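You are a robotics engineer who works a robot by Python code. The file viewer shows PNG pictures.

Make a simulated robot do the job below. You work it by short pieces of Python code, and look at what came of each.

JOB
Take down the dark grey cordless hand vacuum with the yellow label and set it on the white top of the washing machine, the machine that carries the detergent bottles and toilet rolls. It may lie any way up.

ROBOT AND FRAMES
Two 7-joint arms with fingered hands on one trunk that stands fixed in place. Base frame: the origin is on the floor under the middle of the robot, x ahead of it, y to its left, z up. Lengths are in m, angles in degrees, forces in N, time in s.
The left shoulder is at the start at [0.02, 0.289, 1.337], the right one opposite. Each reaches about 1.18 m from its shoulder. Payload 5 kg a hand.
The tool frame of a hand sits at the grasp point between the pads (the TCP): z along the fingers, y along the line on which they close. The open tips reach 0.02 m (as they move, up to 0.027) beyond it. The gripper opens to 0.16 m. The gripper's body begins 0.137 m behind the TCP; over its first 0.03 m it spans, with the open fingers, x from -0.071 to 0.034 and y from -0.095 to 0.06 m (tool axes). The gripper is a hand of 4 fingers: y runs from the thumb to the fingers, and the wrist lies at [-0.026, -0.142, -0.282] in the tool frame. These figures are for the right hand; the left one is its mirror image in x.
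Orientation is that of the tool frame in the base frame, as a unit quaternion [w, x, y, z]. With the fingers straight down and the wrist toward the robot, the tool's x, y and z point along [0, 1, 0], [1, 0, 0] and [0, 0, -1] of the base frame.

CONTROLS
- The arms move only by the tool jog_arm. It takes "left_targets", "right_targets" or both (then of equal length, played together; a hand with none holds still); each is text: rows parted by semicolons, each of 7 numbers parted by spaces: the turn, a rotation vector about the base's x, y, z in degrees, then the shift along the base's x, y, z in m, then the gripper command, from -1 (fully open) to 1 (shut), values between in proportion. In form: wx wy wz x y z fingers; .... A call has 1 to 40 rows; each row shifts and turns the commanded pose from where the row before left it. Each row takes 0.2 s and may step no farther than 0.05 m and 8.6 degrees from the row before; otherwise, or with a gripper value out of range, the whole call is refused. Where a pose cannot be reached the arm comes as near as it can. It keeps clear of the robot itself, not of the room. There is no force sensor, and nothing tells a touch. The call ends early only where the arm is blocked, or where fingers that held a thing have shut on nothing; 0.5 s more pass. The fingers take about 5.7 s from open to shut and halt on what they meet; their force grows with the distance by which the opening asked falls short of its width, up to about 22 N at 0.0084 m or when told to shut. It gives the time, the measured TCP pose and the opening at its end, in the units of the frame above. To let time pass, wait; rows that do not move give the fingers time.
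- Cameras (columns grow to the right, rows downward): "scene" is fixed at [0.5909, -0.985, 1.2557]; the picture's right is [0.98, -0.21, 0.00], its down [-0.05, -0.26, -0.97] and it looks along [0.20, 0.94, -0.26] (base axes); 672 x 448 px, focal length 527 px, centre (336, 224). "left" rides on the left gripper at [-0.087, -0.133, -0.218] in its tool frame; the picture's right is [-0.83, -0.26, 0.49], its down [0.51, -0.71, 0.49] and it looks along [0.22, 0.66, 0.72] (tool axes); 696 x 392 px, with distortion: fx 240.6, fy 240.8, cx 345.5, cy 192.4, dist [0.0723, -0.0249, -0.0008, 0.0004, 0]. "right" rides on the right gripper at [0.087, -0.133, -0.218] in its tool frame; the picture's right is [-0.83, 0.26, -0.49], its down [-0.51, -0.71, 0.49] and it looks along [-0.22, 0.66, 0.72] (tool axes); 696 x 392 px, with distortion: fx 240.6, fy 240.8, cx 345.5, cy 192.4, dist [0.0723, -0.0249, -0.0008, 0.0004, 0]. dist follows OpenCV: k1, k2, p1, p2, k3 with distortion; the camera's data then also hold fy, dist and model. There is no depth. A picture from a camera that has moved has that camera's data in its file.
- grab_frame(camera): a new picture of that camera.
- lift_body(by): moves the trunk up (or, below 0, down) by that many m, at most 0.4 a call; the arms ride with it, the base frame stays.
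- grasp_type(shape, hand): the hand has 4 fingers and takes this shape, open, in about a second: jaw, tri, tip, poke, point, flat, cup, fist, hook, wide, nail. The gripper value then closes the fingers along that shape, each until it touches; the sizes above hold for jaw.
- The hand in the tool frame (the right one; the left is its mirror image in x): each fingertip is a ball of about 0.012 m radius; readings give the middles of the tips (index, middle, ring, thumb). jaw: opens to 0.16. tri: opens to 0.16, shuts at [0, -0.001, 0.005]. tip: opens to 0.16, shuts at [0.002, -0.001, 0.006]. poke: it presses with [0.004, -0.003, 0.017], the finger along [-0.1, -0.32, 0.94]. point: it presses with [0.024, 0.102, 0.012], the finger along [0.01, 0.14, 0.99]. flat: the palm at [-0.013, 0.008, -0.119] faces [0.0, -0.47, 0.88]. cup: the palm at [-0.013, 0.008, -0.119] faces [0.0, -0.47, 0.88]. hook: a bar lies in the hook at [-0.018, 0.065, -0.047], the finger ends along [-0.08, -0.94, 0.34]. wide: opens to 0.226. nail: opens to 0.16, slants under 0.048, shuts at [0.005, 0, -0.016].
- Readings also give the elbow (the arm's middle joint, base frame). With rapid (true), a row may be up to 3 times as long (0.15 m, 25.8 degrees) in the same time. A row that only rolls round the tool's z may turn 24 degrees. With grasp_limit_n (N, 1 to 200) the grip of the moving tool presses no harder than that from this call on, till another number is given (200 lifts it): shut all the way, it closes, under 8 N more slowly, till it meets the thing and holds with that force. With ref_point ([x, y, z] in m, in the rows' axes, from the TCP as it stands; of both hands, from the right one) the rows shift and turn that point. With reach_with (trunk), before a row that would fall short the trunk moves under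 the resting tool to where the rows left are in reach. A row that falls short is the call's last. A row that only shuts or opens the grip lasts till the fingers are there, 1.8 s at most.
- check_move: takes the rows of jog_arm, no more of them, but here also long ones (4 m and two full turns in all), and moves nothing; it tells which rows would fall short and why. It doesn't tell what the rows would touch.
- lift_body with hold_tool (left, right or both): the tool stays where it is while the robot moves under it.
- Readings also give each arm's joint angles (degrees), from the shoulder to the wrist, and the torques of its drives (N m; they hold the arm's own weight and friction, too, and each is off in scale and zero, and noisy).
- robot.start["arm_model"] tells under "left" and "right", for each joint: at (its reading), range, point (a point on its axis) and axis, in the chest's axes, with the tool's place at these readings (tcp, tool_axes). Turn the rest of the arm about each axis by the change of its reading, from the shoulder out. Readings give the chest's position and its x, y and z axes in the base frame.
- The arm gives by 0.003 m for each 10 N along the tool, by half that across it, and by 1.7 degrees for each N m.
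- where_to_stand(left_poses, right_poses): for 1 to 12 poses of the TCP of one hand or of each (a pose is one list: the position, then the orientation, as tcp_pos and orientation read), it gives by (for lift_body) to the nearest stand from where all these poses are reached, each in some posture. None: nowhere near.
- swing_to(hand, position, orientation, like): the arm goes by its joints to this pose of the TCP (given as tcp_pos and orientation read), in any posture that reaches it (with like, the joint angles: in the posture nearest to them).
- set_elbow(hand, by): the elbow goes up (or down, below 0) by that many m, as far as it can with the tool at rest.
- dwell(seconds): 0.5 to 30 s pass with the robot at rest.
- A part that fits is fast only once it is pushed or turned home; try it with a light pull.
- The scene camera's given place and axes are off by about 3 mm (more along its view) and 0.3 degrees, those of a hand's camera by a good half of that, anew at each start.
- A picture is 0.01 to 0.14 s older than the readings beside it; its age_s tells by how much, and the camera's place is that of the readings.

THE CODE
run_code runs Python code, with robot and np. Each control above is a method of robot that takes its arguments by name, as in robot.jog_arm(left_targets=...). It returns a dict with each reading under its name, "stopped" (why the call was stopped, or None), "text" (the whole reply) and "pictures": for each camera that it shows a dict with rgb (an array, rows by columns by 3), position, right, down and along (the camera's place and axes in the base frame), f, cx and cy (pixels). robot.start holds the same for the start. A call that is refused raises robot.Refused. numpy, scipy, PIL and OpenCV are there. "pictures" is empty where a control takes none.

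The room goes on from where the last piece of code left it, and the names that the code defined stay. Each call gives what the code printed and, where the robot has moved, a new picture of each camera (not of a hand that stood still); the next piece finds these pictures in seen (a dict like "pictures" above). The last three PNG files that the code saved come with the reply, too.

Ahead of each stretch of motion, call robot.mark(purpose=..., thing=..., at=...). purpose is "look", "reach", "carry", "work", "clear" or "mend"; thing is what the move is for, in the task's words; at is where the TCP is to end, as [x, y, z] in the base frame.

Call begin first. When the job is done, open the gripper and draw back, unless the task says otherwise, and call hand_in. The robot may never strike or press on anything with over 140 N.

Request:
begin()

```text
The code runs in /workdir/runs/start0.
t: 0.0
left_tcp_pos: [0.6594, 0.5047, 1.2078]
left_orientation: [0.0, 0.707, 0.708, -0.001]
left_width: 0.1594
left_shape: jaw
left_fingertips: [[-0.0114, 0.0905, 0.0049], [0.0186, 0.0922, 0.0059], [0.0478, 0.0928, -0.0003], [-0.0003, -0.0927, 0.0035]]
left_joint angles: [164.8, 26.1, -12.0, 107.4, -19.8, -16.8, -9.0]
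left_joint torques: [33.95, -15.65, 9.0, -18.86, 0.27, 3.71, 0.15]
left_elbow: [0.1567, 0.4924, 1.7119]
right_tcp_pos: [0.6701, -0.0872, 1.1772]
right_orientation: [-0.001, 0.706, 0.708, -0.001]
right_width: 0.1595
right_shape: jaw
right_fingertips: [[0.0111, 0.0907, 0.0055], [-0.019, 0.0917, 0.0062], [-0.0483, 0.0934, -0.0003], [-0.0003, -0.0933, 0.0027]]
right_joint angles: [160.7, -22.7, 6.5, 111.4, 36.7, -11.5, -13.5]
right_joint torques: [36.74, 17.09, -9.82, -15.13, 0.07, 3.27, -0.08]
right_elbow: [0.1895, -0.1134, 1.7138]
trunk travel left (down, up): [-0.338, 0.352]
chest position: [0.0083, 0.0038, 1.3356]
chest axes: [[1.0, 0.0, -0.0064], [0.0, 1.0, -0.0031], [0.0064, 0.0031, 1.0]]
at 0 s; pictures: scene, right, left
```

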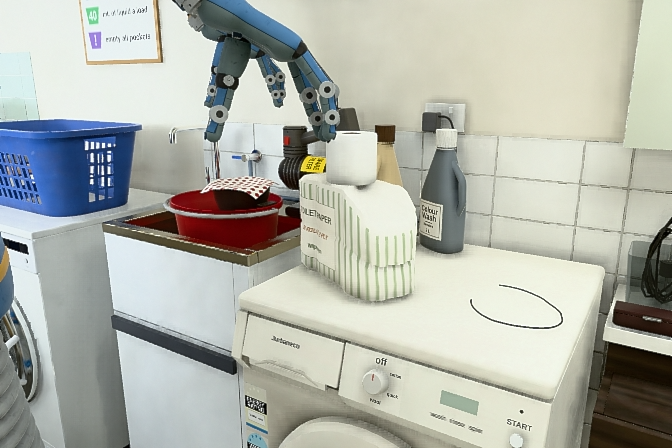

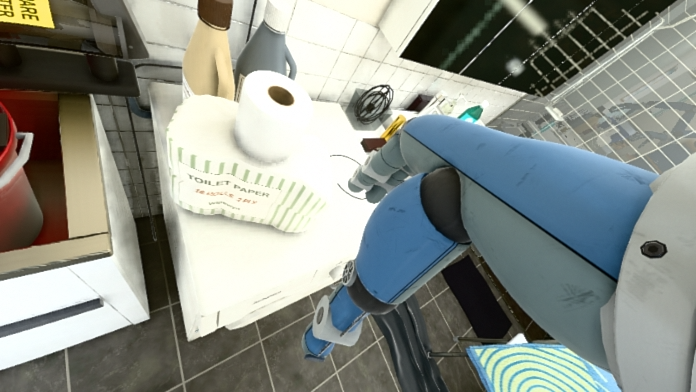

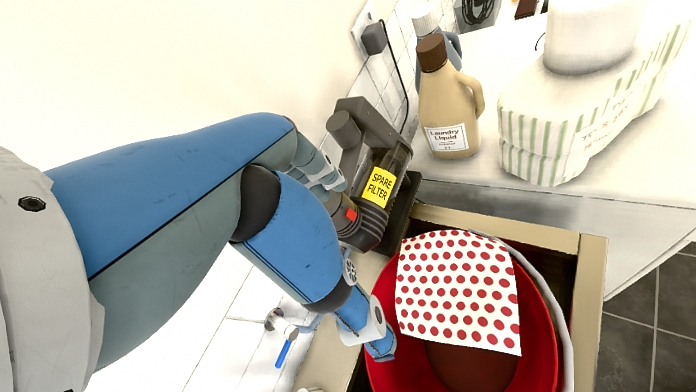

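```python
from PIL import Image
import json
S=robot.start
print(S.keys())
for k,p in S['pictures'].items():
    print(k,{a:b for a,b in p.items() if a!='rgb'})
print(S['arm_model'])
def crop(p,box,s,name):
    im=Image.fromarray(p['rgb']).crop(box)
    im=im.resize((int(im.width*s),int(im.height*s)),Image.LANCZOS); im.save(name)
P=S['pictures']
crop(P['scene'],(200,70,480,290),4.5,'a.png')
crop(P['left'],(270,50,500,290),4.5,'b.png')
crop(P['right'],(0,0,300,200),4,'c.png')
```

```text
dict_keys(['stopped', 'text', 't', 'left_tcp_pos', 'left_orientation', 'left_width', 'left_shape', 'left_fingertips', 'left_joint angles', 'left_joint torques', 'left_elbow', 'right_tcp_pos', 'right_orientation', 'right_width', 'right_shape', 'right_fingertips', 'right_joint angles', 'right_joint torques', 'right_elbow', 'trunk travel left (down, up)', 'chest position', 'chest axes', 'pictures', 'arm_model'])
scene {'position': array([ 0.5909, -0.985 ,  1.2557]), 'right': array([ 0.9777, -0.2098,  0.    ]), 'down': array([-0.0549, -0.2558, -0.9652]), 'along': array([ 0.2025,  0.9437, -0.2617]), 'f': 526.9, 'cx': 336.0, 'cy': 224.0, 'age_s': 0.034}
right {'position': array([0.5371, 0.0014, 1.3953]), 'right': array([ 0.2612, -0.8336,  0.4866]), 'down': array([-0.7079, -0.5082, -0.4905]), 'along': array([ 0.6563, -0.2164, -0.7229]), 'f': 240.6, 'cx': 345.5, 'cy': 192.4, 'fy': 240.8, 'dist': array([ 0.0723, -0.0249, -0.0008,  0.0004,  0.    ]), 'model': 'radial', 'age_s': 0.021}
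left {'position': array([0.5282, 0.4191, 1.4249]), 'right': array([-0.2604, -0.8356, -0.4838]), 'down': array([-0.71  ,  0.5053, -0.4905]), 'along': array([ 0.6542,  0.2158, -0.7249]), 'f': 240.6, 'cx': 345.5, 'cy': 192.4, 'fy': 240.8, 'dist': array([ 0.0723, -0.0249, -0.0008,  0.0004,  0.    ]), 'model': 'radial', 'age_s': 0.033}
{'left': {'at': [164.76, 26.08, -11.98, 107.36, -19.83, -16.83, -9.04], 'range': [[-66.0, 170.0], [-23.0, 147.0], [-147.0, 147.0], [2.0, 144.0], [-164.0, 164.0], [-115.0, 115.0], [-172.0, 172.0]], 'point': [[0.0114, 0.2041, 0.0016], [0.0114, 0.2849, 0.0019], [0.0423, 0.3435, 0.1186], [0.1464, 0.4867, 0.379], [0.2707, 0.5096, 0.3273], [0.4984, 0.5232, 0.1637], [0.532, 0.5235, 0.1202]], 'axis': [[0.0, -1.0, -0.0031], [-0.9665, -0.0008, 0.2566], [-0.2305, -0.4368, -0.8695], [-0.3111, 0.8798, -0.3595], [-0.8112, -0.0487, 0.5827], [0.1247, -0.988, 0.091], [-0.6112, -0.0042, 0.7915]], 'slides': [False, False, False, False, False, False, False], 'tcp': [0.6442, 0.4983, -0.1167], 'tool_axes': [[-0.0003, 1.0, 0.0051], [0.9999, 0.0003, 0.0117], [0.0117, 0.0051, -0.9999]]}, 'right': {'at': [160.68, -22.72, 6.48, 111.41, 36.73, -11.51, -13.48], 'range': [[-66.0, 170.0], [-23.0, 147.0], [-147.0, 147.0], [2.0, 144.0], [-164.0, 164.0], [-115.0, 115.0], [-172.0, 172.0]], 'point': [[0.0114, -0.2124, 0.0003], [0.0114, -0.2932, 0.0001], [0.0516, -0.2418, 0.1173], [0.1774, -0.1181, 0.3782], [0.2981, -0.11, 0.315], [0.5094, -0.1218, 0.1305], [0.543, -0.1215, 0.0869]], 'axis': [[0.0, -1.0, -0.0031], [0.9458, 0.001, -0.3247], [0.2995, 0.3835, 0.8736], [-0.2313, 0.9175, -0.3235], [0.7525, -0.042, -0.6573], [-0.1834, -0.9718, -0.1479], [0.6112, 0.0051, -0.7915]], 'slides': [False, False, False, False, False, False, False], 'tcp': [0.6551, -0.0936, -0.1497], 'tool_axes':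 [[-0.0011, 1.0, 0.0055], [0.9999, 0.0011, 0.0118], [0.0117, 0.0056, -0.9999]]}}
at 0 s; pictures: a.png, b.png, c.png
```

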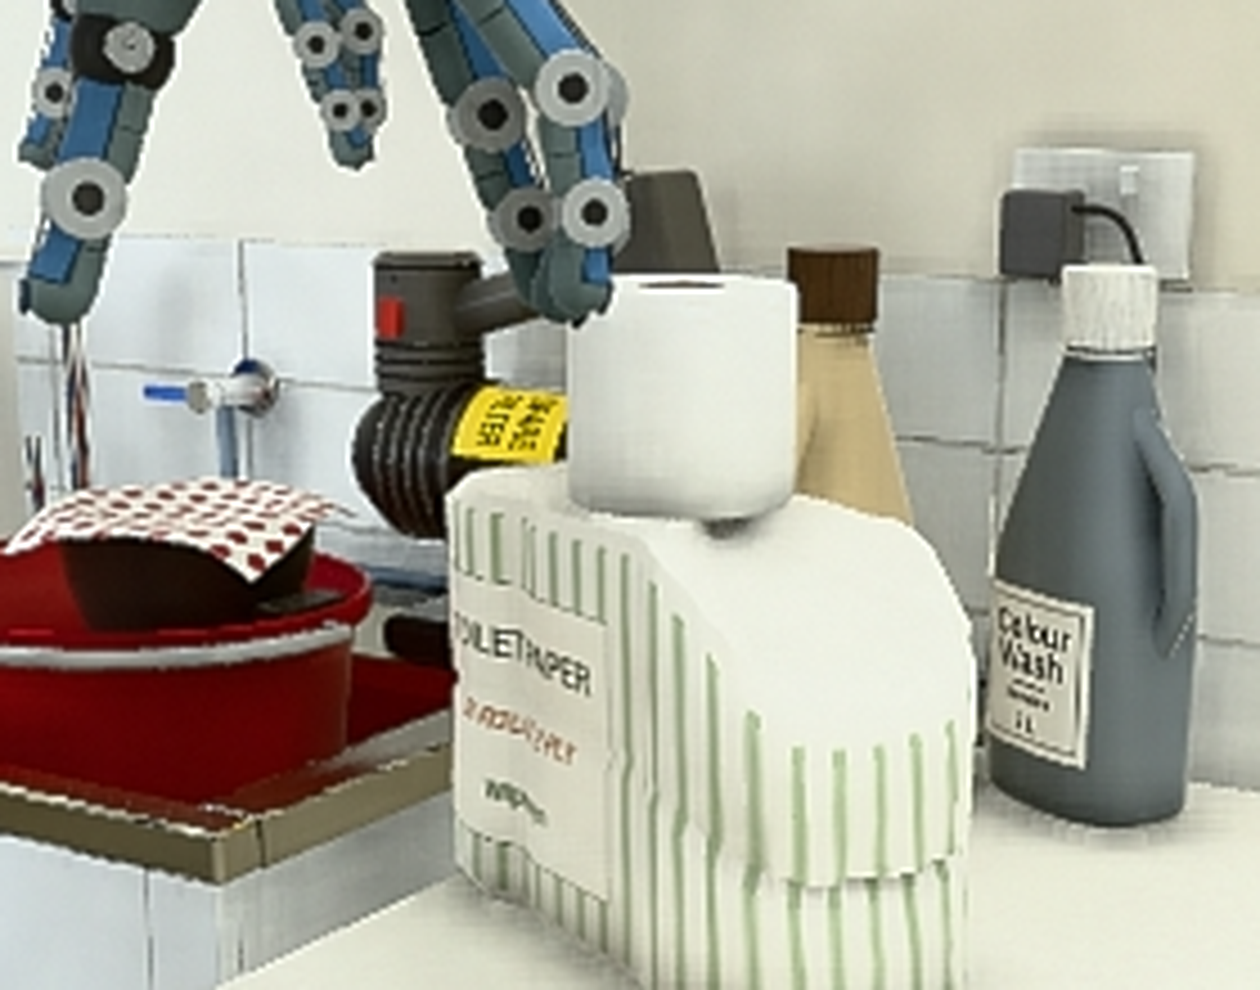

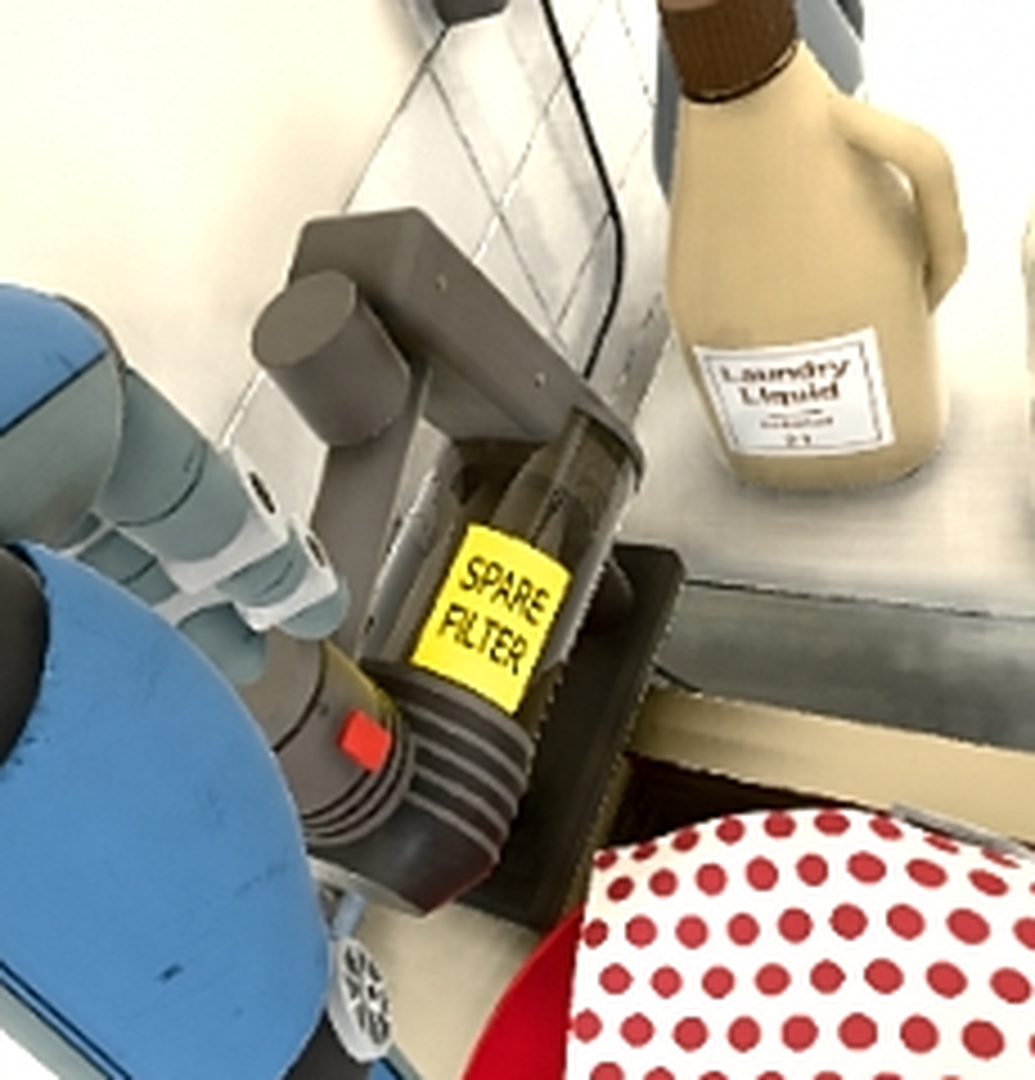

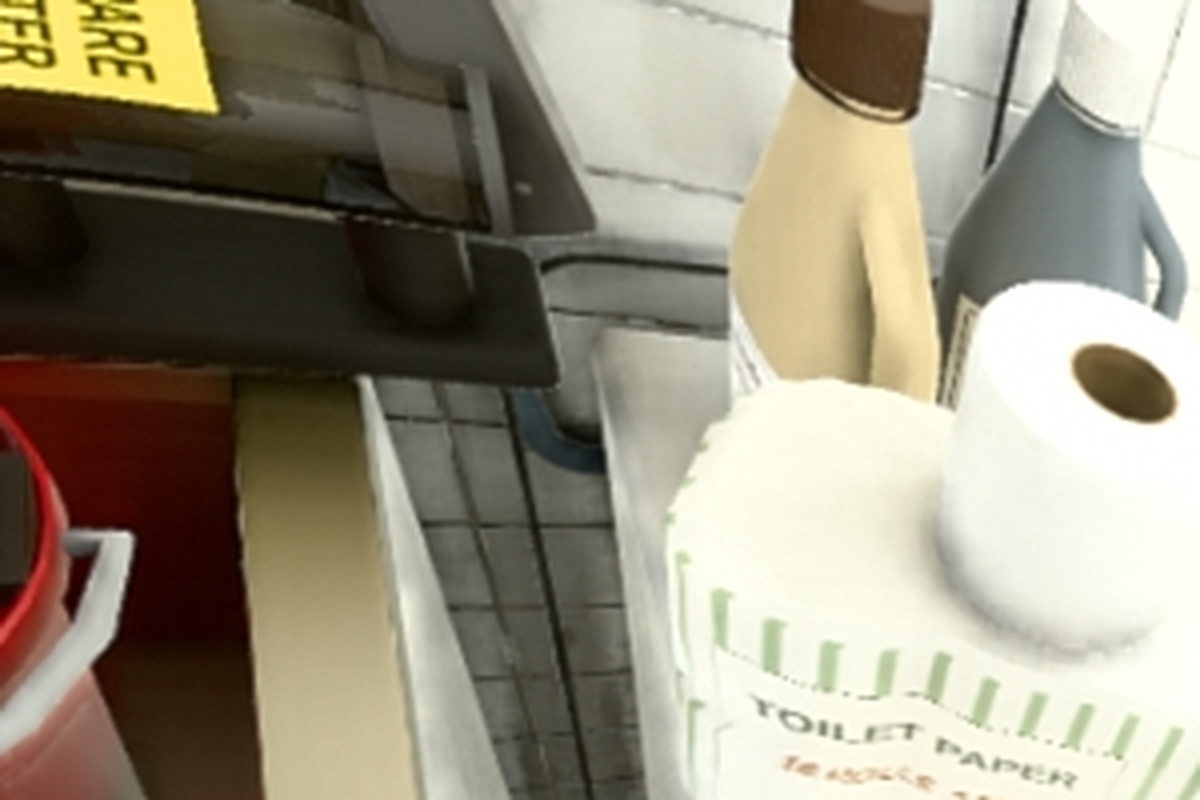

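```python
import cv2
from scipy.spatial.transform import Rotation as R
np.set_printoptions(precision=4,suppress=True)
def ray(p,u,v):
    K=np.array([[p['f'],0,p['cx']],[0,p.get('fy',p['f']),p['cy']],[0,0,1]])
    d=np.array(p.get('dist',np.zeros(5)),float)
    x,y=cv2.undistortPointsIter(np.array([[[u,v]]],float),K,d,None,None,(3,100,1e-9))[0,0]
    r=x*p['right']+y*p['down']+p['along']
    return np.array(p['position']),r/np.linalg.norm(r)
def proj(p,X):
    X=np.atleast_2d(X)-p['position']
    C=np.stack([X@p['right'],X@p['down'],X@p['along']],1)
    K=np.array([[p['f'],0,p['cx']],[0,p.get('fy',p['f']),p['cy']],[0,0,1]])
    d=np.array(p.get('dist',np.zeros(5)),float)
    return cv2.projectPoints(C,np.zeros(3),np.zeros(3),K,d)[0][:,0]
def tri(*obs):
    A=np.zeros((3,3));b=np.zeros(3)
    for p,u,v in obs:
        o,d=ray(p,u,v);M=np.eye(3)-np.outer(d,d);A+=M;b+=M@o
    X=np.linalg.solve(A,b)
    return X,[np.round(proj(p,X)[0]-[u,v],1).tolist() for p,u,v in obs]
def onz(p,u,v,z):
    o,d=ray(p,u,v);return o+d*(z-o[2])/d[2]
s,l,r=P['scene'],P['left'],P['right']
A=lambda u,v:(s,200+u/4.5-.5,70+v/4.5-.5)
B=lambda u,v:(l,270+u/4.5-.5,50+v/4.5-.5)
C=lambda u,v:(r,u/4-.5,v/4-.5)
print('red',tri(A(390,318),B(365,740)))
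print('label low left',tri(A(450,455),B(515,712)))
print('label up left',tri(A(483,385),B(412,660)))
print('label low right',tri(C(218,112),B(570,570)))
print('brown cap',tri(A(835,250),(l,430,41)))
print('white cap',tri(A(1110,268),(l,424,6)))
print('roll top',tri(A(682,283),(r,281,95)))
print('plug',tri(A(1040,230),(l,373,38)))
print('shelf corner',tri(C(555,383),B(682,555)))
print('sink corner',tri((s,248,256),(l,608,237)),tri((s,248,256),(r,111,233)))
print('wm corner',tri((s,240,295),(r,187,340)))
print('cord end',tri((s,500,285),(r,330,155)))
crop(P['scene'],(220,200,672,448),3,'a.png')
crop(P['right'],(130,40,430,392),3,'b.png')
crop(P['left'],(320,80,440,270),7,'c.png')
```

```text
red (array([0.7717, 0.5215, 1.0954]), [[0.9, -0.7], [0.9, 1.7]])
label low left (array([0.8026, 0.4753, 1.0148]), [[1.2, -0.8], [1.0, 1.8]])
label up left (array([0.8274, 0.5011, 1.0544]), [[0.9, -0.8], [0.8, 1.6]])
label low right (array([0.8574, 0.4225, 1.0187]), [[0.7, -0.9], [0.4, 0.7]])
brown cap (array([0.9779, 0.2491, 1.1558]), [[0.5, -0.9], [0.5, 1.5]])
white cap (array([1.1122, 0.1945, 1.1497]), [[0.7, -1.4], [0.6, 2.0]])
roll top (array([0.8514, 0.0763, 1.1557]), [[0.6, -0.7], [-0.7, 1.1]])
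plug (array([1.1197, 0.3125, 1.1602]), [[0.5, -1.0], [0.6, 1.4]])
shelf corner (array([0.9277, 0.3647, 0.8891]), [[1.0, -1.3], [0.7, 1.2]])
sink corner (array([0.6359, 0.181 , 0.8682]), [[0.7, -0.1], [0.9, 0.8]]) (array([0.6485, 0.202 , 0.8646]), [[5.7, -1.8], [-6.6, 7.6]])
wm corner (array([0.588 , 0.0066, 0.8445]), [[-10.5, 1.4], [8.7, -13.7]])
cord end (array([ 1.1342, -0.0656,  0.8524]), [[0.6, -0.6], [-0.3, 0.4]])
at 0 s; pictures: a.png, b.png, c.png
```

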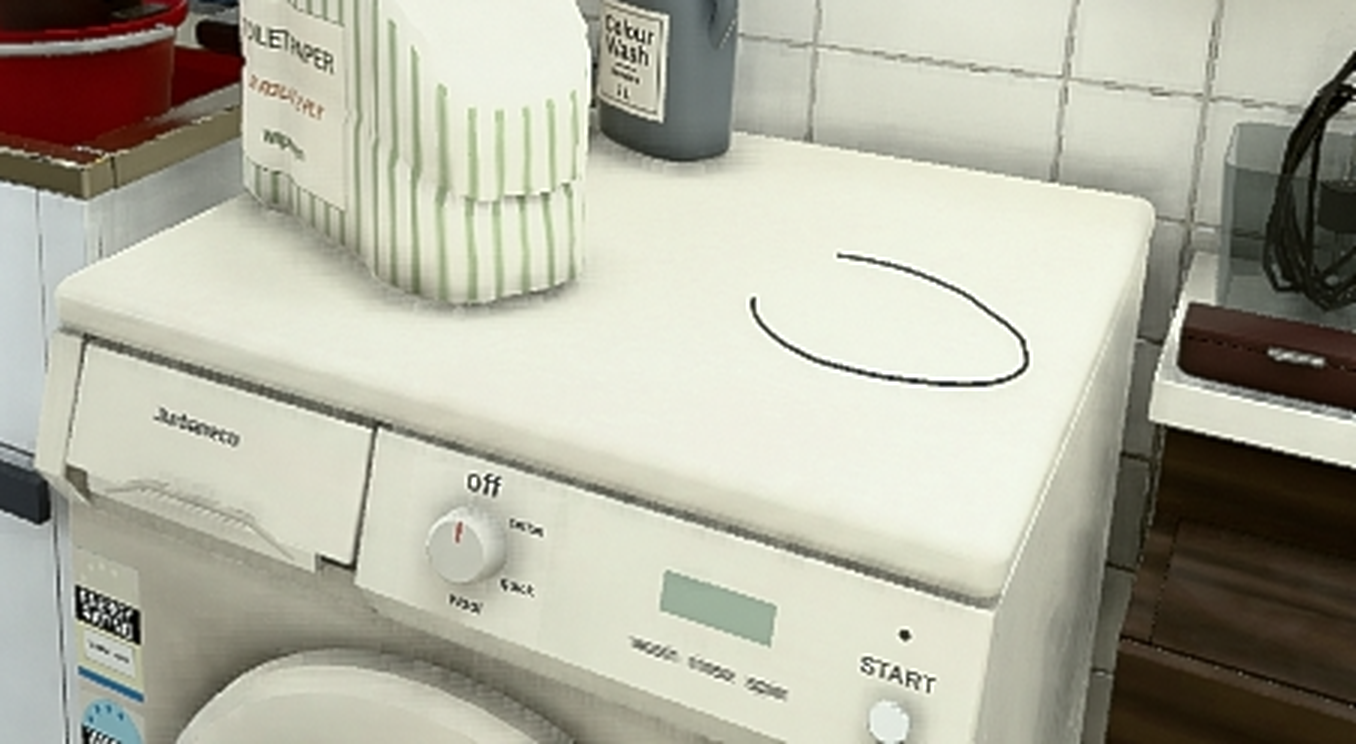

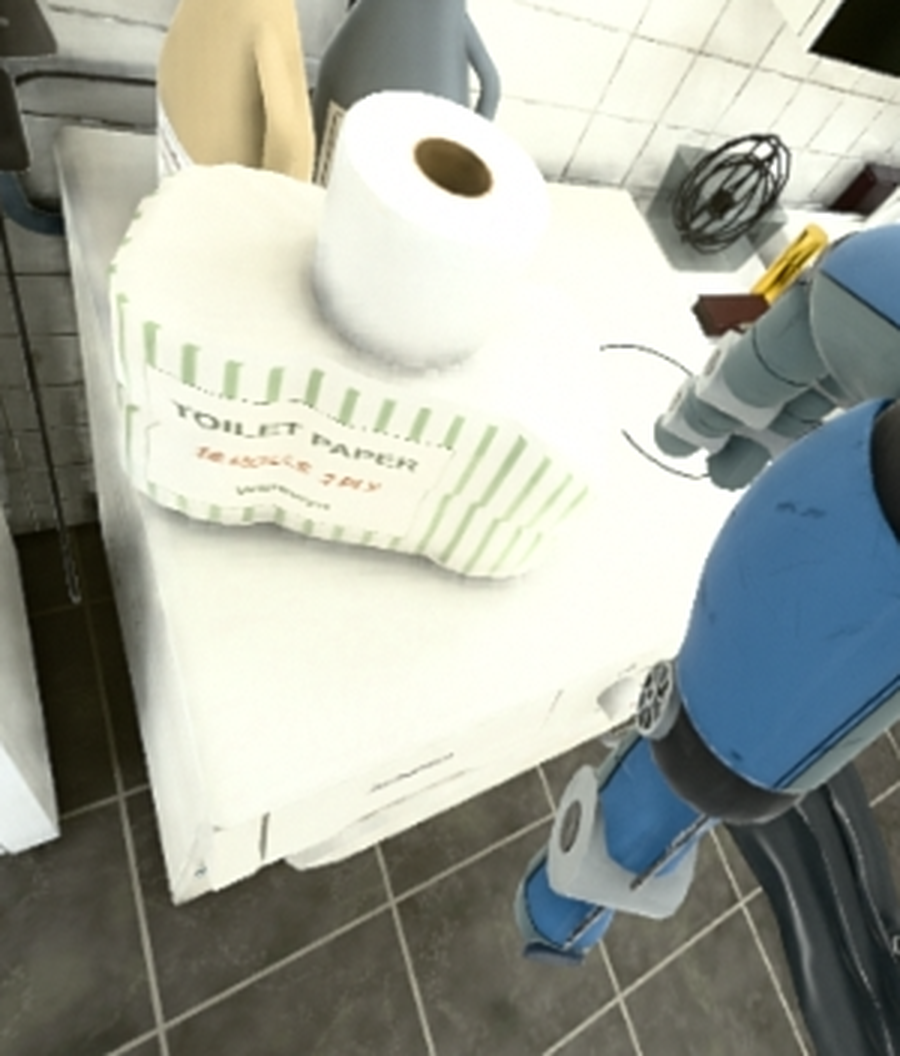

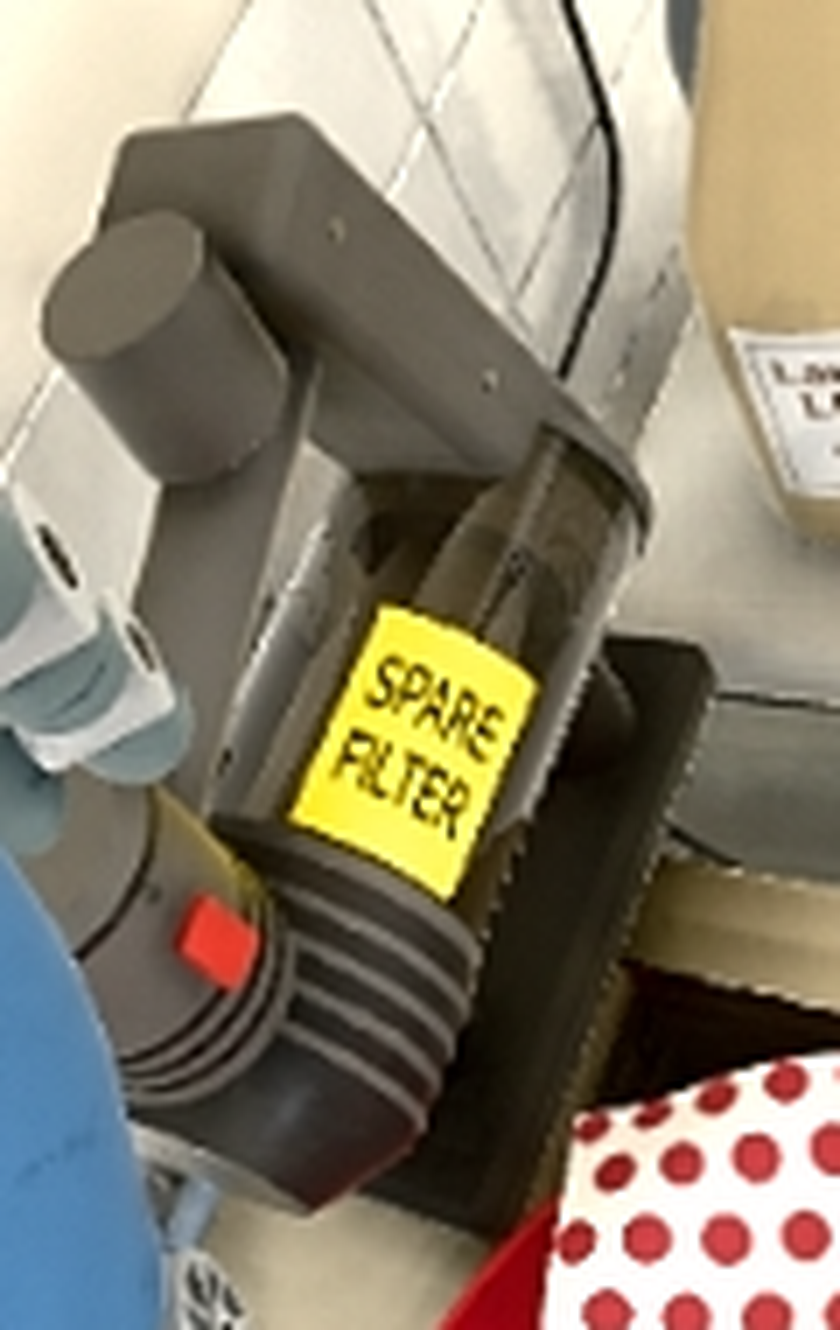

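```python
A2=lambda u,v:(s,220+u/3-.5,200+v/3-.5)
for n_,uv in dict(FL=(60,290),FR=(1005,570),BR=(1155,203),Bmid=(740,132),c1=(838,256),c2=(753,298),c3=(1028,358),c4=(950,385),c5=(800,355),c6=(960,290),pack1=(245,190),pack2=(400,290),pack3=(470,303),pack4=(582,280),bot=(680,160)).items():
    print(n_,onz(*A2(*uv),0.85))
FL=onz(*A2(60,290),.85);FR=onz(*A2(1005,570),.85);BR=onz(*A2(1155,203),.85);BM=onz(*A2(740,132),.85)
for d in (FR-FL,BR-BM,BR-FR): print(np.degrees(np.arctan2(d[1],d[0])),np.linalg.norm(d))
```

```text
FL [ 0.6073 -0.0095  0.85  ]
FR [ 1.0151 -0.4274  0.85  ]
BR [ 1.4198 -0.0137  0.85  ]
Bmid [1.1938 0.2187 0.85  ]
c1 [ 1.1327 -0.0616  0.85  ]
c2 [ 1.0429 -0.1164  0.85  ]
c3 [ 1.1614 -0.2325  0.85  ]
c4 [ 1.0964 -0.2546  0.85  ]
c5 [ 1.0319 -0.2006  0.85  ]
c6 [ 1.1806 -0.1326  0.85  ]
pack1 [0.754  0.1592 0.85  ]
pack2 [ 0.8239 -0.056   0.85  ]
pack3 [ 0.8625 -0.0859  0.85  ]
pack4 [ 0.9457 -0.065   0.85  ]
bot [1.1119 0.1576 0.85  ]
-45.69531605845514 0.5839225647361592
-45.80393356088086 0.3241247934781699
45.634253900606204 0.5786593166113183
at 0 s; pictures: none, as the robot has not moved
```

```python
th=np.radians(-45.7)
ea=np.array([np.cos(th),np.sin(th),0]);en=np.array([-np.sin(th),np.cos(th),0]);ez=np.array([0,0,1.])
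M=np.stack([ea,en,ez],1)
W=lambda a,n,z:M@np.array([a,n,z])
toR=lambda X:np.asarray(X)@M
def rect(p,axis,val,r1,r2,res=0.0005,grid=0.05):
    i=np.arange(r1[0],r1[1],res);j=np.arange(r2[1],r2[0],-res)
    I,J=np.meshgrid(i,j);V=np.full_like(I,val)
    Q={'n':(I,V,J),'z':(I,J,V),'a':(V,I,J)}[axis]
    X=np.stack(Q,-1).reshape(-1,3)@M.T
    uv=proj(p,X).reshape(I.shape+(2,)).astype(np.float32)
    im=cv2.remap(p['rgb'],uv[...,0],uv[...,1],cv2.INTER_CUBIC).copy()
    for g in np.arange(np.ceil(r1[0]/grid)*grid,r1[1],grid):
        x=int((g-r1[0])/res);cv2.line(im,(x,0),(x,im.shape[0]),(0,200,255),1);cv2.putText(im,'%.2f'%g,(x+2,12),0,.45,(255,0,255),1)
    for g in np.arange(np.ceil(r2[0]/grid)*grid,r2[1],grid):
        y=int((r2[1]-g)/res);cv2.line(im,(0,y),(im.shape[1],y),(0,200,255),1);cv2.putText(im,'%.2f'%g,(2,y-2),0,.45,(255,0,255),1)
    return im
Image.fromarray(rect(s,'n',.955,(0,.55),(.83,1.28))).save('a.png')
Image.fromarray(rect(l,'n',.955,(0,.55),(.83,1.28))).save('b.png')
Image.fromarray(rect(s,'z',.85,(.35,1.1),(.35,1.1),res=.0008)).save('c.png')
for k in P: print(k,toR(P[k]['position']))
print(toR(S['left_tcp_pos']),toR(S['right_tcp_pos']),toR([.02,.289,1.337]),toR([.02,-.289,1.337]))
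```

```text
scene [ 1.1177 -0.265   1.2557]
right [0.3741 0.3854 1.3953]
left [0.069  0.6707 1.4249]
[0.0993 0.8244 1.2078] [0.5304 0.4187 1.1772] [-0.1929  0.2162  1.337 ] [ 0.2208 -0.1875  1.337 ]
at 0 s; pictures: a.png, b.png, c.png
```

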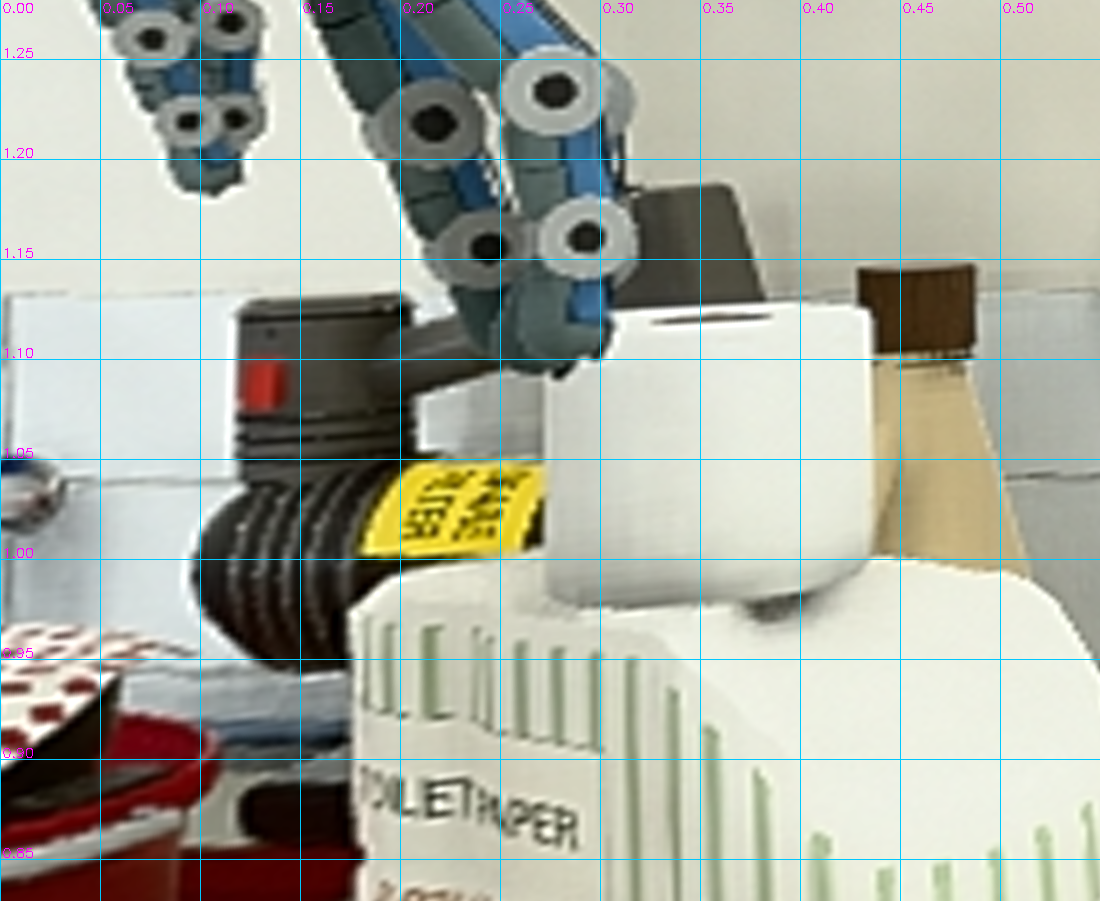

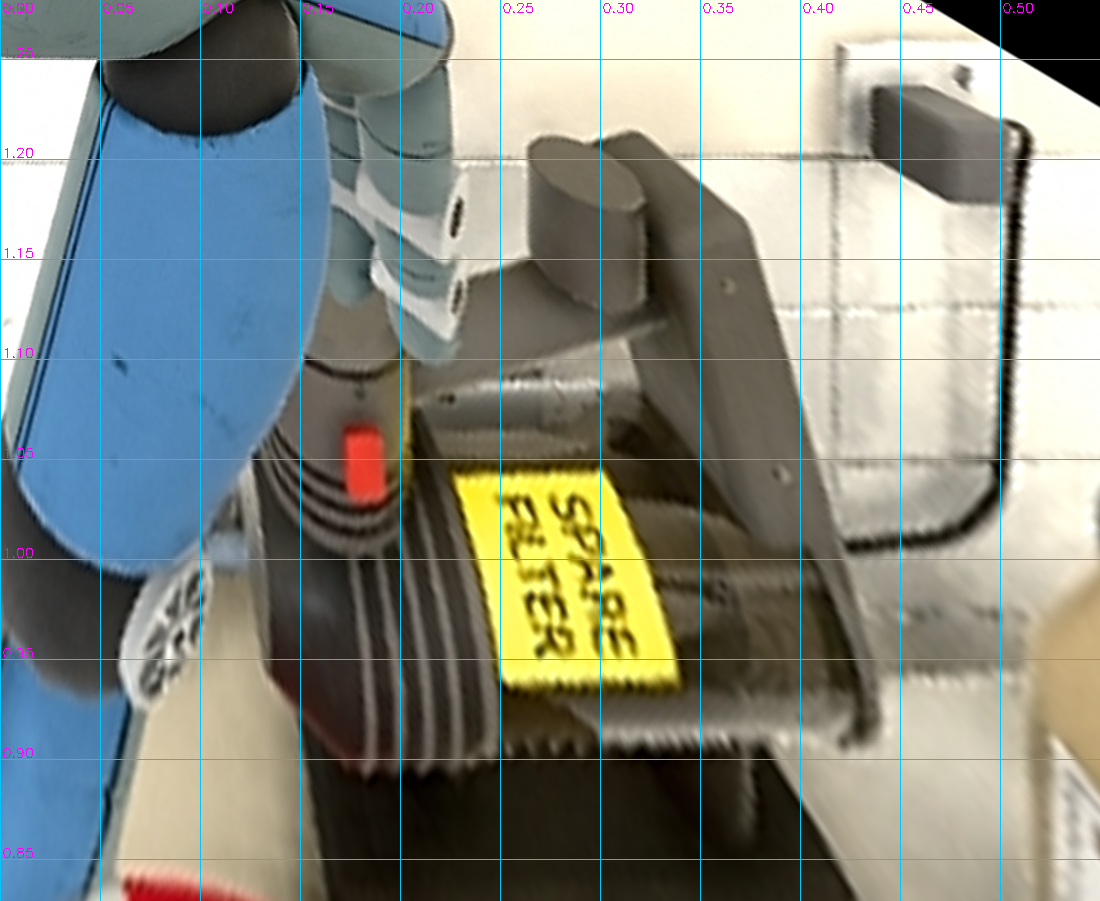

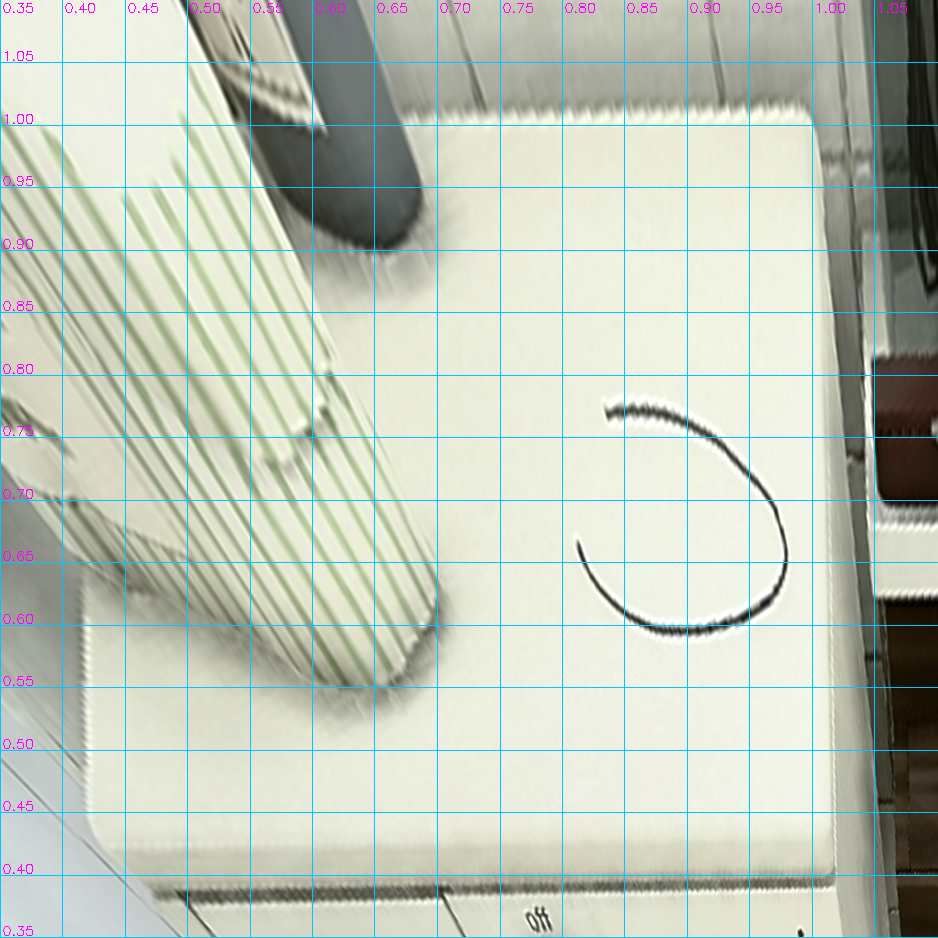

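```python
def Rq(q): return R.from_quat([q[1],q[2],q[3],q[0]])
def qR(Rm): q=Rm.as_quat(); return [q[3],q[0],q[1],q[2]]
def rect_tool(p,pos,q,xv,res=.0004):
    yy=np.arange(-.16,.16,res);zz=np.arange(-.25,.05,res)
    Y,Z=np.meshgrid(yy,zz)
    X=Rq(q).apply(np.stack([np.full_like(Y,xv),Y,Z],-1).reshape(-1,3))+pos
    uv=proj(p,X).reshape(Y.shape+(2,)).astype(np.float32)
    im=cv2.remap(p['rgb'],uv[...,0],uv[...,1],cv2.INTER_CUBIC).copy()
    for g in np.arange(-.15,.16,.05):
        x=int((g+.16)/res);cv2.line(im,(x,0),(x,im.shape[0]),(0,200,255),1);cv2.putText(im,'%.2f'%g,(x+2,12),0,.45,(255,0,255),1)
    for g in np.arange(-.2,.05,.05):
        y=int((g+.25)/res);cv2.line(im,(0,y),(im.shape[1],y),(0,200,255),1);cv2.putText(im,'%.2f'%g,(2,y-2),0,.45,(255,0,255),1)
    return im
Image.fromarray(rect_tool(s,np.array(S['right_tcp_pos']),S['right_orientation'],0.005)).save('a.png')
Cc=lambda u,v:(l,320+u/7-.5,80+v/7-.5)
def onn(p,u,v,n):
    o,d=ray(p,u,v);return toR(o+d*(n-o@en)/(d@en))
for n_,uv in dict(bt_back_right=(125,132),bt_front_right=(300,113),bt_front_left=(265,210),bt_back_left=(103,225),stub_c=(125,285),stub_1=(45,310),stub_2=(205,245),stub_3=(165,210),stub_4=(85,360)).items():
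    print(n_,toR(onz(*Cc(*uv),1.187)))
Image.fromarray(rect(r,'n',.93,(0.1,.5),(.8,1.1),res=.0004)).save('b.png')
im=r['rgb'][:110,:160].astype(float)/255
Image.fromarray((im**.5*255).astype(np.uint8)).resize((1280,880),Image.LANCZOS).save('c.png')
```

```text
bt_back_right [0.3529 0.9936 1.187 ]
bt_front_right [0.3525 0.9355 1.187 ]
bt_front_left [0.3208 0.9304 1.187 ]
bt_back_left [0.3196 0.9824 1.187 ]
stub_c [0.2989 0.963  1.187 ]
stub_1 [0.2914 0.9861 1.187 ]
stub_2 [0.3107 0.9436 1.187 ]
stub_3 [0.3233 0.9633 1.187 ]
stub_4 [0.2752 0.9626 1.187 ]
at 0 s; pictures: a.png, b.png, c.png
```

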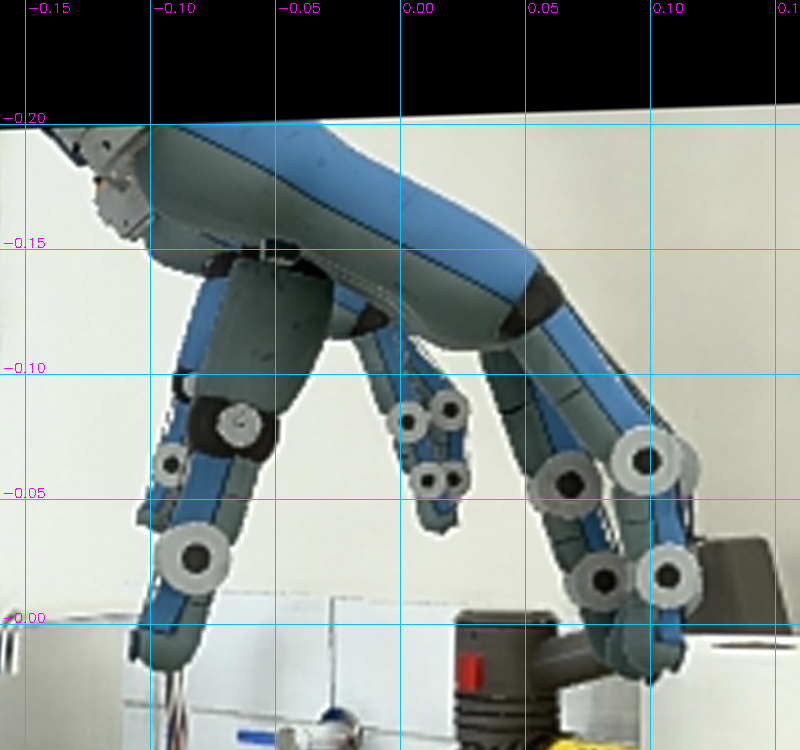

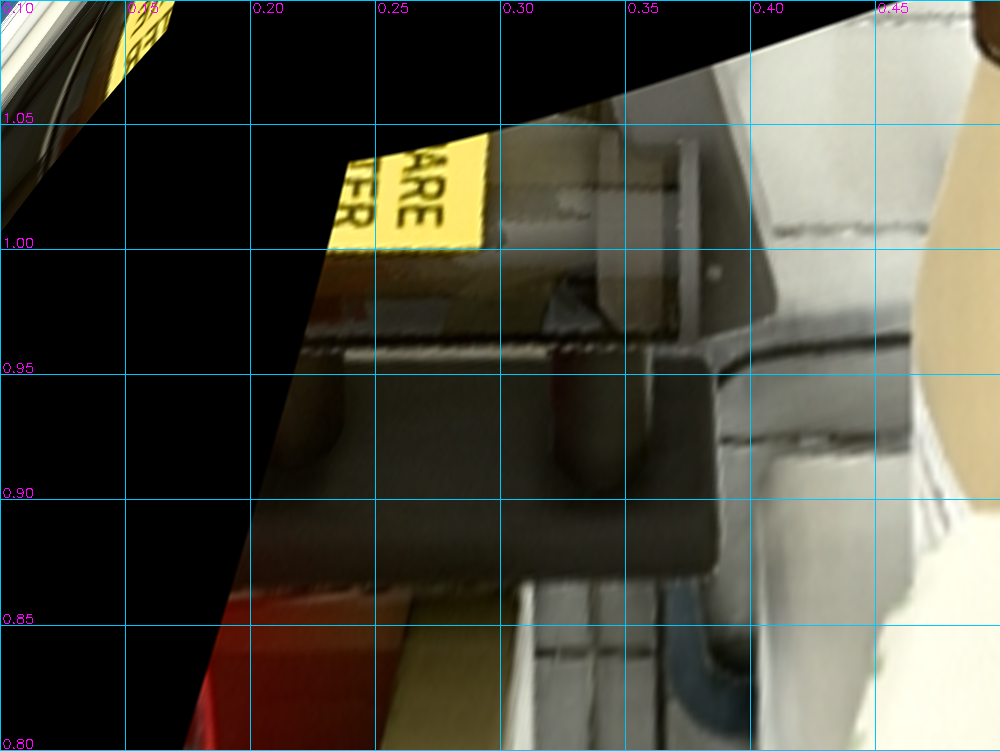

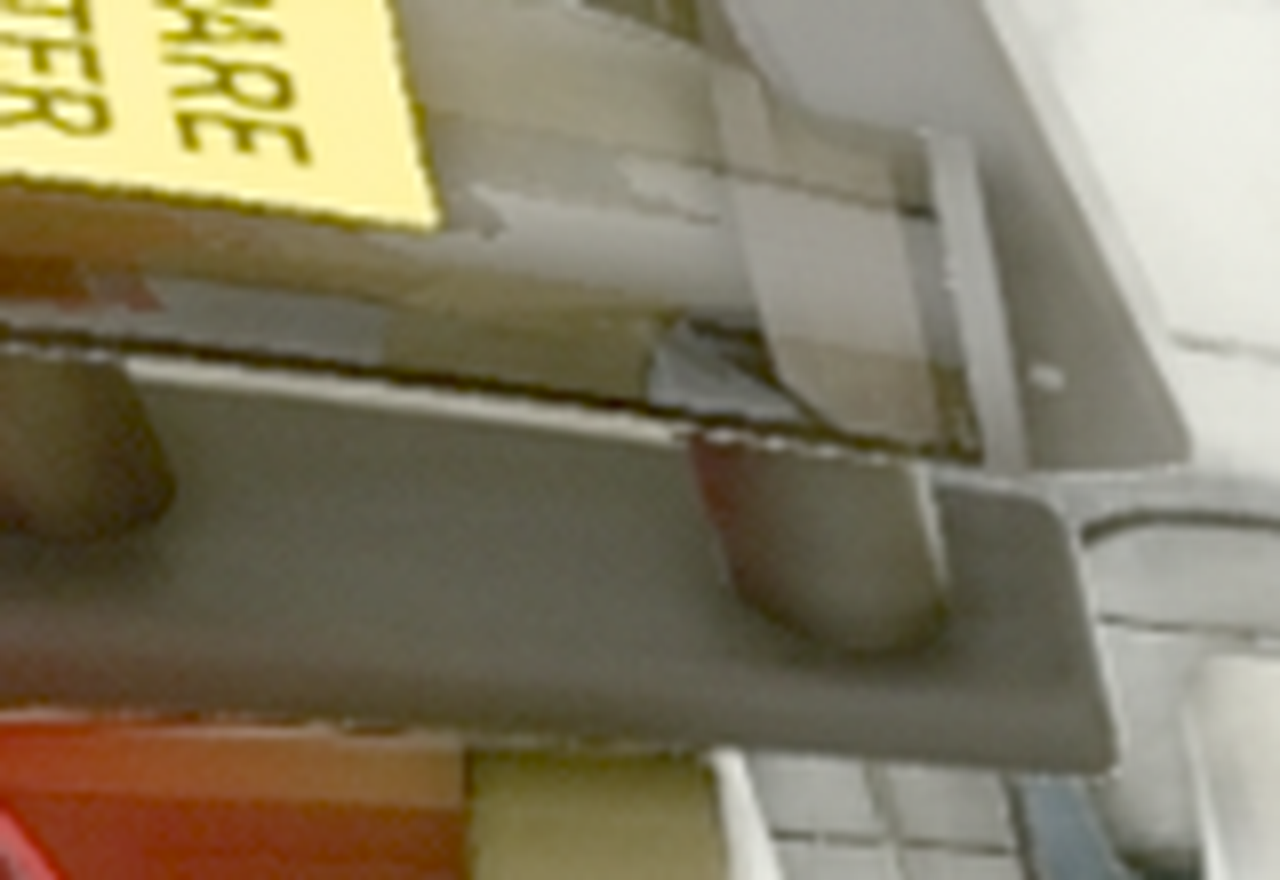

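```python
def triR(*o):
    X,e=tri(*o);return toR(X),e
print('cloth corner near',triR(A(250,583),(l,521,356)))
print('cloth corner near b',triR(A(250,583),(l,508,252)))
print('cloth corner left',triR(A(3,552),(l,521,356)))
print('cloth corner right',triR(A(350,510),(l,402,240)))
print('socket TL',triR(A(1017,148),(l,351,30)))
AM=S['arm_model']
def fk(side,q,chest):
    m=AM[side];Rm=np.eye(3);t=np.zeros(3);pts=[]
    for i in range(7):
        p=np.array(m['point'][i]);ax=np.array(m['axis'][i]);ax/=np.linalg.norm(ax)
        pts.append(Rm@p+t)
        Ri=R.from_rotvec(ax*np.radians(q[i]-m['at'][i])).as_matrix()
        t=t+Rm@(p-Ri@p);Rm=Rm@Ri
    Cx=np.array(S['chest axes']).T
    return Cx@(Rm@np.array(m['tcp'])+t)+chest, Cx@Rm@np.array(m['tool_axes']).T, np.array(pts)@Cx.T+chest
ch=np.array(S['chest position'])
print(fk('right',S['right_joint angles'],ch))
def Rgrasp(phi,roll=0,yaw=0):
    f=np.radians(phi)
    z=np.array([0,np.sin(f),-np.cos(f)]);y=np.array([0,np.cos(f),np.sin(f)]);x=np.cross(y,z)
    Rr=R.from_euler('z',yaw,degrees=True).as_matrix()@R.from_euler('y',roll,degrees=True).as_matrix()@np.stack([x,y,z],1)
    return R.from_matrix(M@Rr)
for phi in (60,70,80):
    g=list(W(.275,.96,1.148))+qR(Rgrasp(phi))
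    pl=list(W(.90,.51,.935))+qR(Rgrasp(phi,106,-5))
    print(phi,robot.where_to_stand(right_poses=[list(map(float,g))])['text'],robot.where_to_stand(right_poses=[list(map(float,g)),list(map(float,pl))])['text'])
crop(s,(140,150,320,280),6,'a.png')
Image.fromarray(rect(l,'z',.98,(-.1,.8),(.35,1.1),res=.0008)).save('b.png')
```

```text
cloth corner near (array([0.1309, 0.7102, 0.9526]), [[-26.1, 1.1], [-31.3, -52.7]])
cloth corner near b (array([0.2197, 0.7054, 0.9654]), [[-2.3, 0.8], [-2.7, -3.5]])
cloth corner left (array([0.0788, 0.6629, 0.9764]), [[0.8, -0.0], [1.3, 1.9]])
cloth corner right (array([0.1757, 0.8614, 0.9817]), [[1.2, -0.6], [1.0, 1.9]])
socket TL (array([0.531 , 1.0429, 1.2039]), [[0.3, -0.7], [0.4, 1.1]])
(array([ 0.6625, -0.0901,  1.1823]), array([[-0.0019,  1.    ,  0.0058],
       [ 1.    ,  0.002 ,  0.0023],
       [ 0.0022,  0.0059, -1.    ]]), array([[ 0.0197, -0.2086,  1.3365],
       [ 0.0197, -0.2894,  1.3365],
       [ 0.0606, -0.2377,  1.4534],
       [ 0.188 , -0.1133,  1.7131],
       [ 0.3083, -0.1053,  1.6492],
       [ 0.5185, -0.1175,  1.4635],
       [ 0.5519, -0.1173,  1.4197]]))
60 by: None by: None
70 by: None by: None
80 by: None by: None
at 0 s; pictures: scene, a.png, b.png
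```

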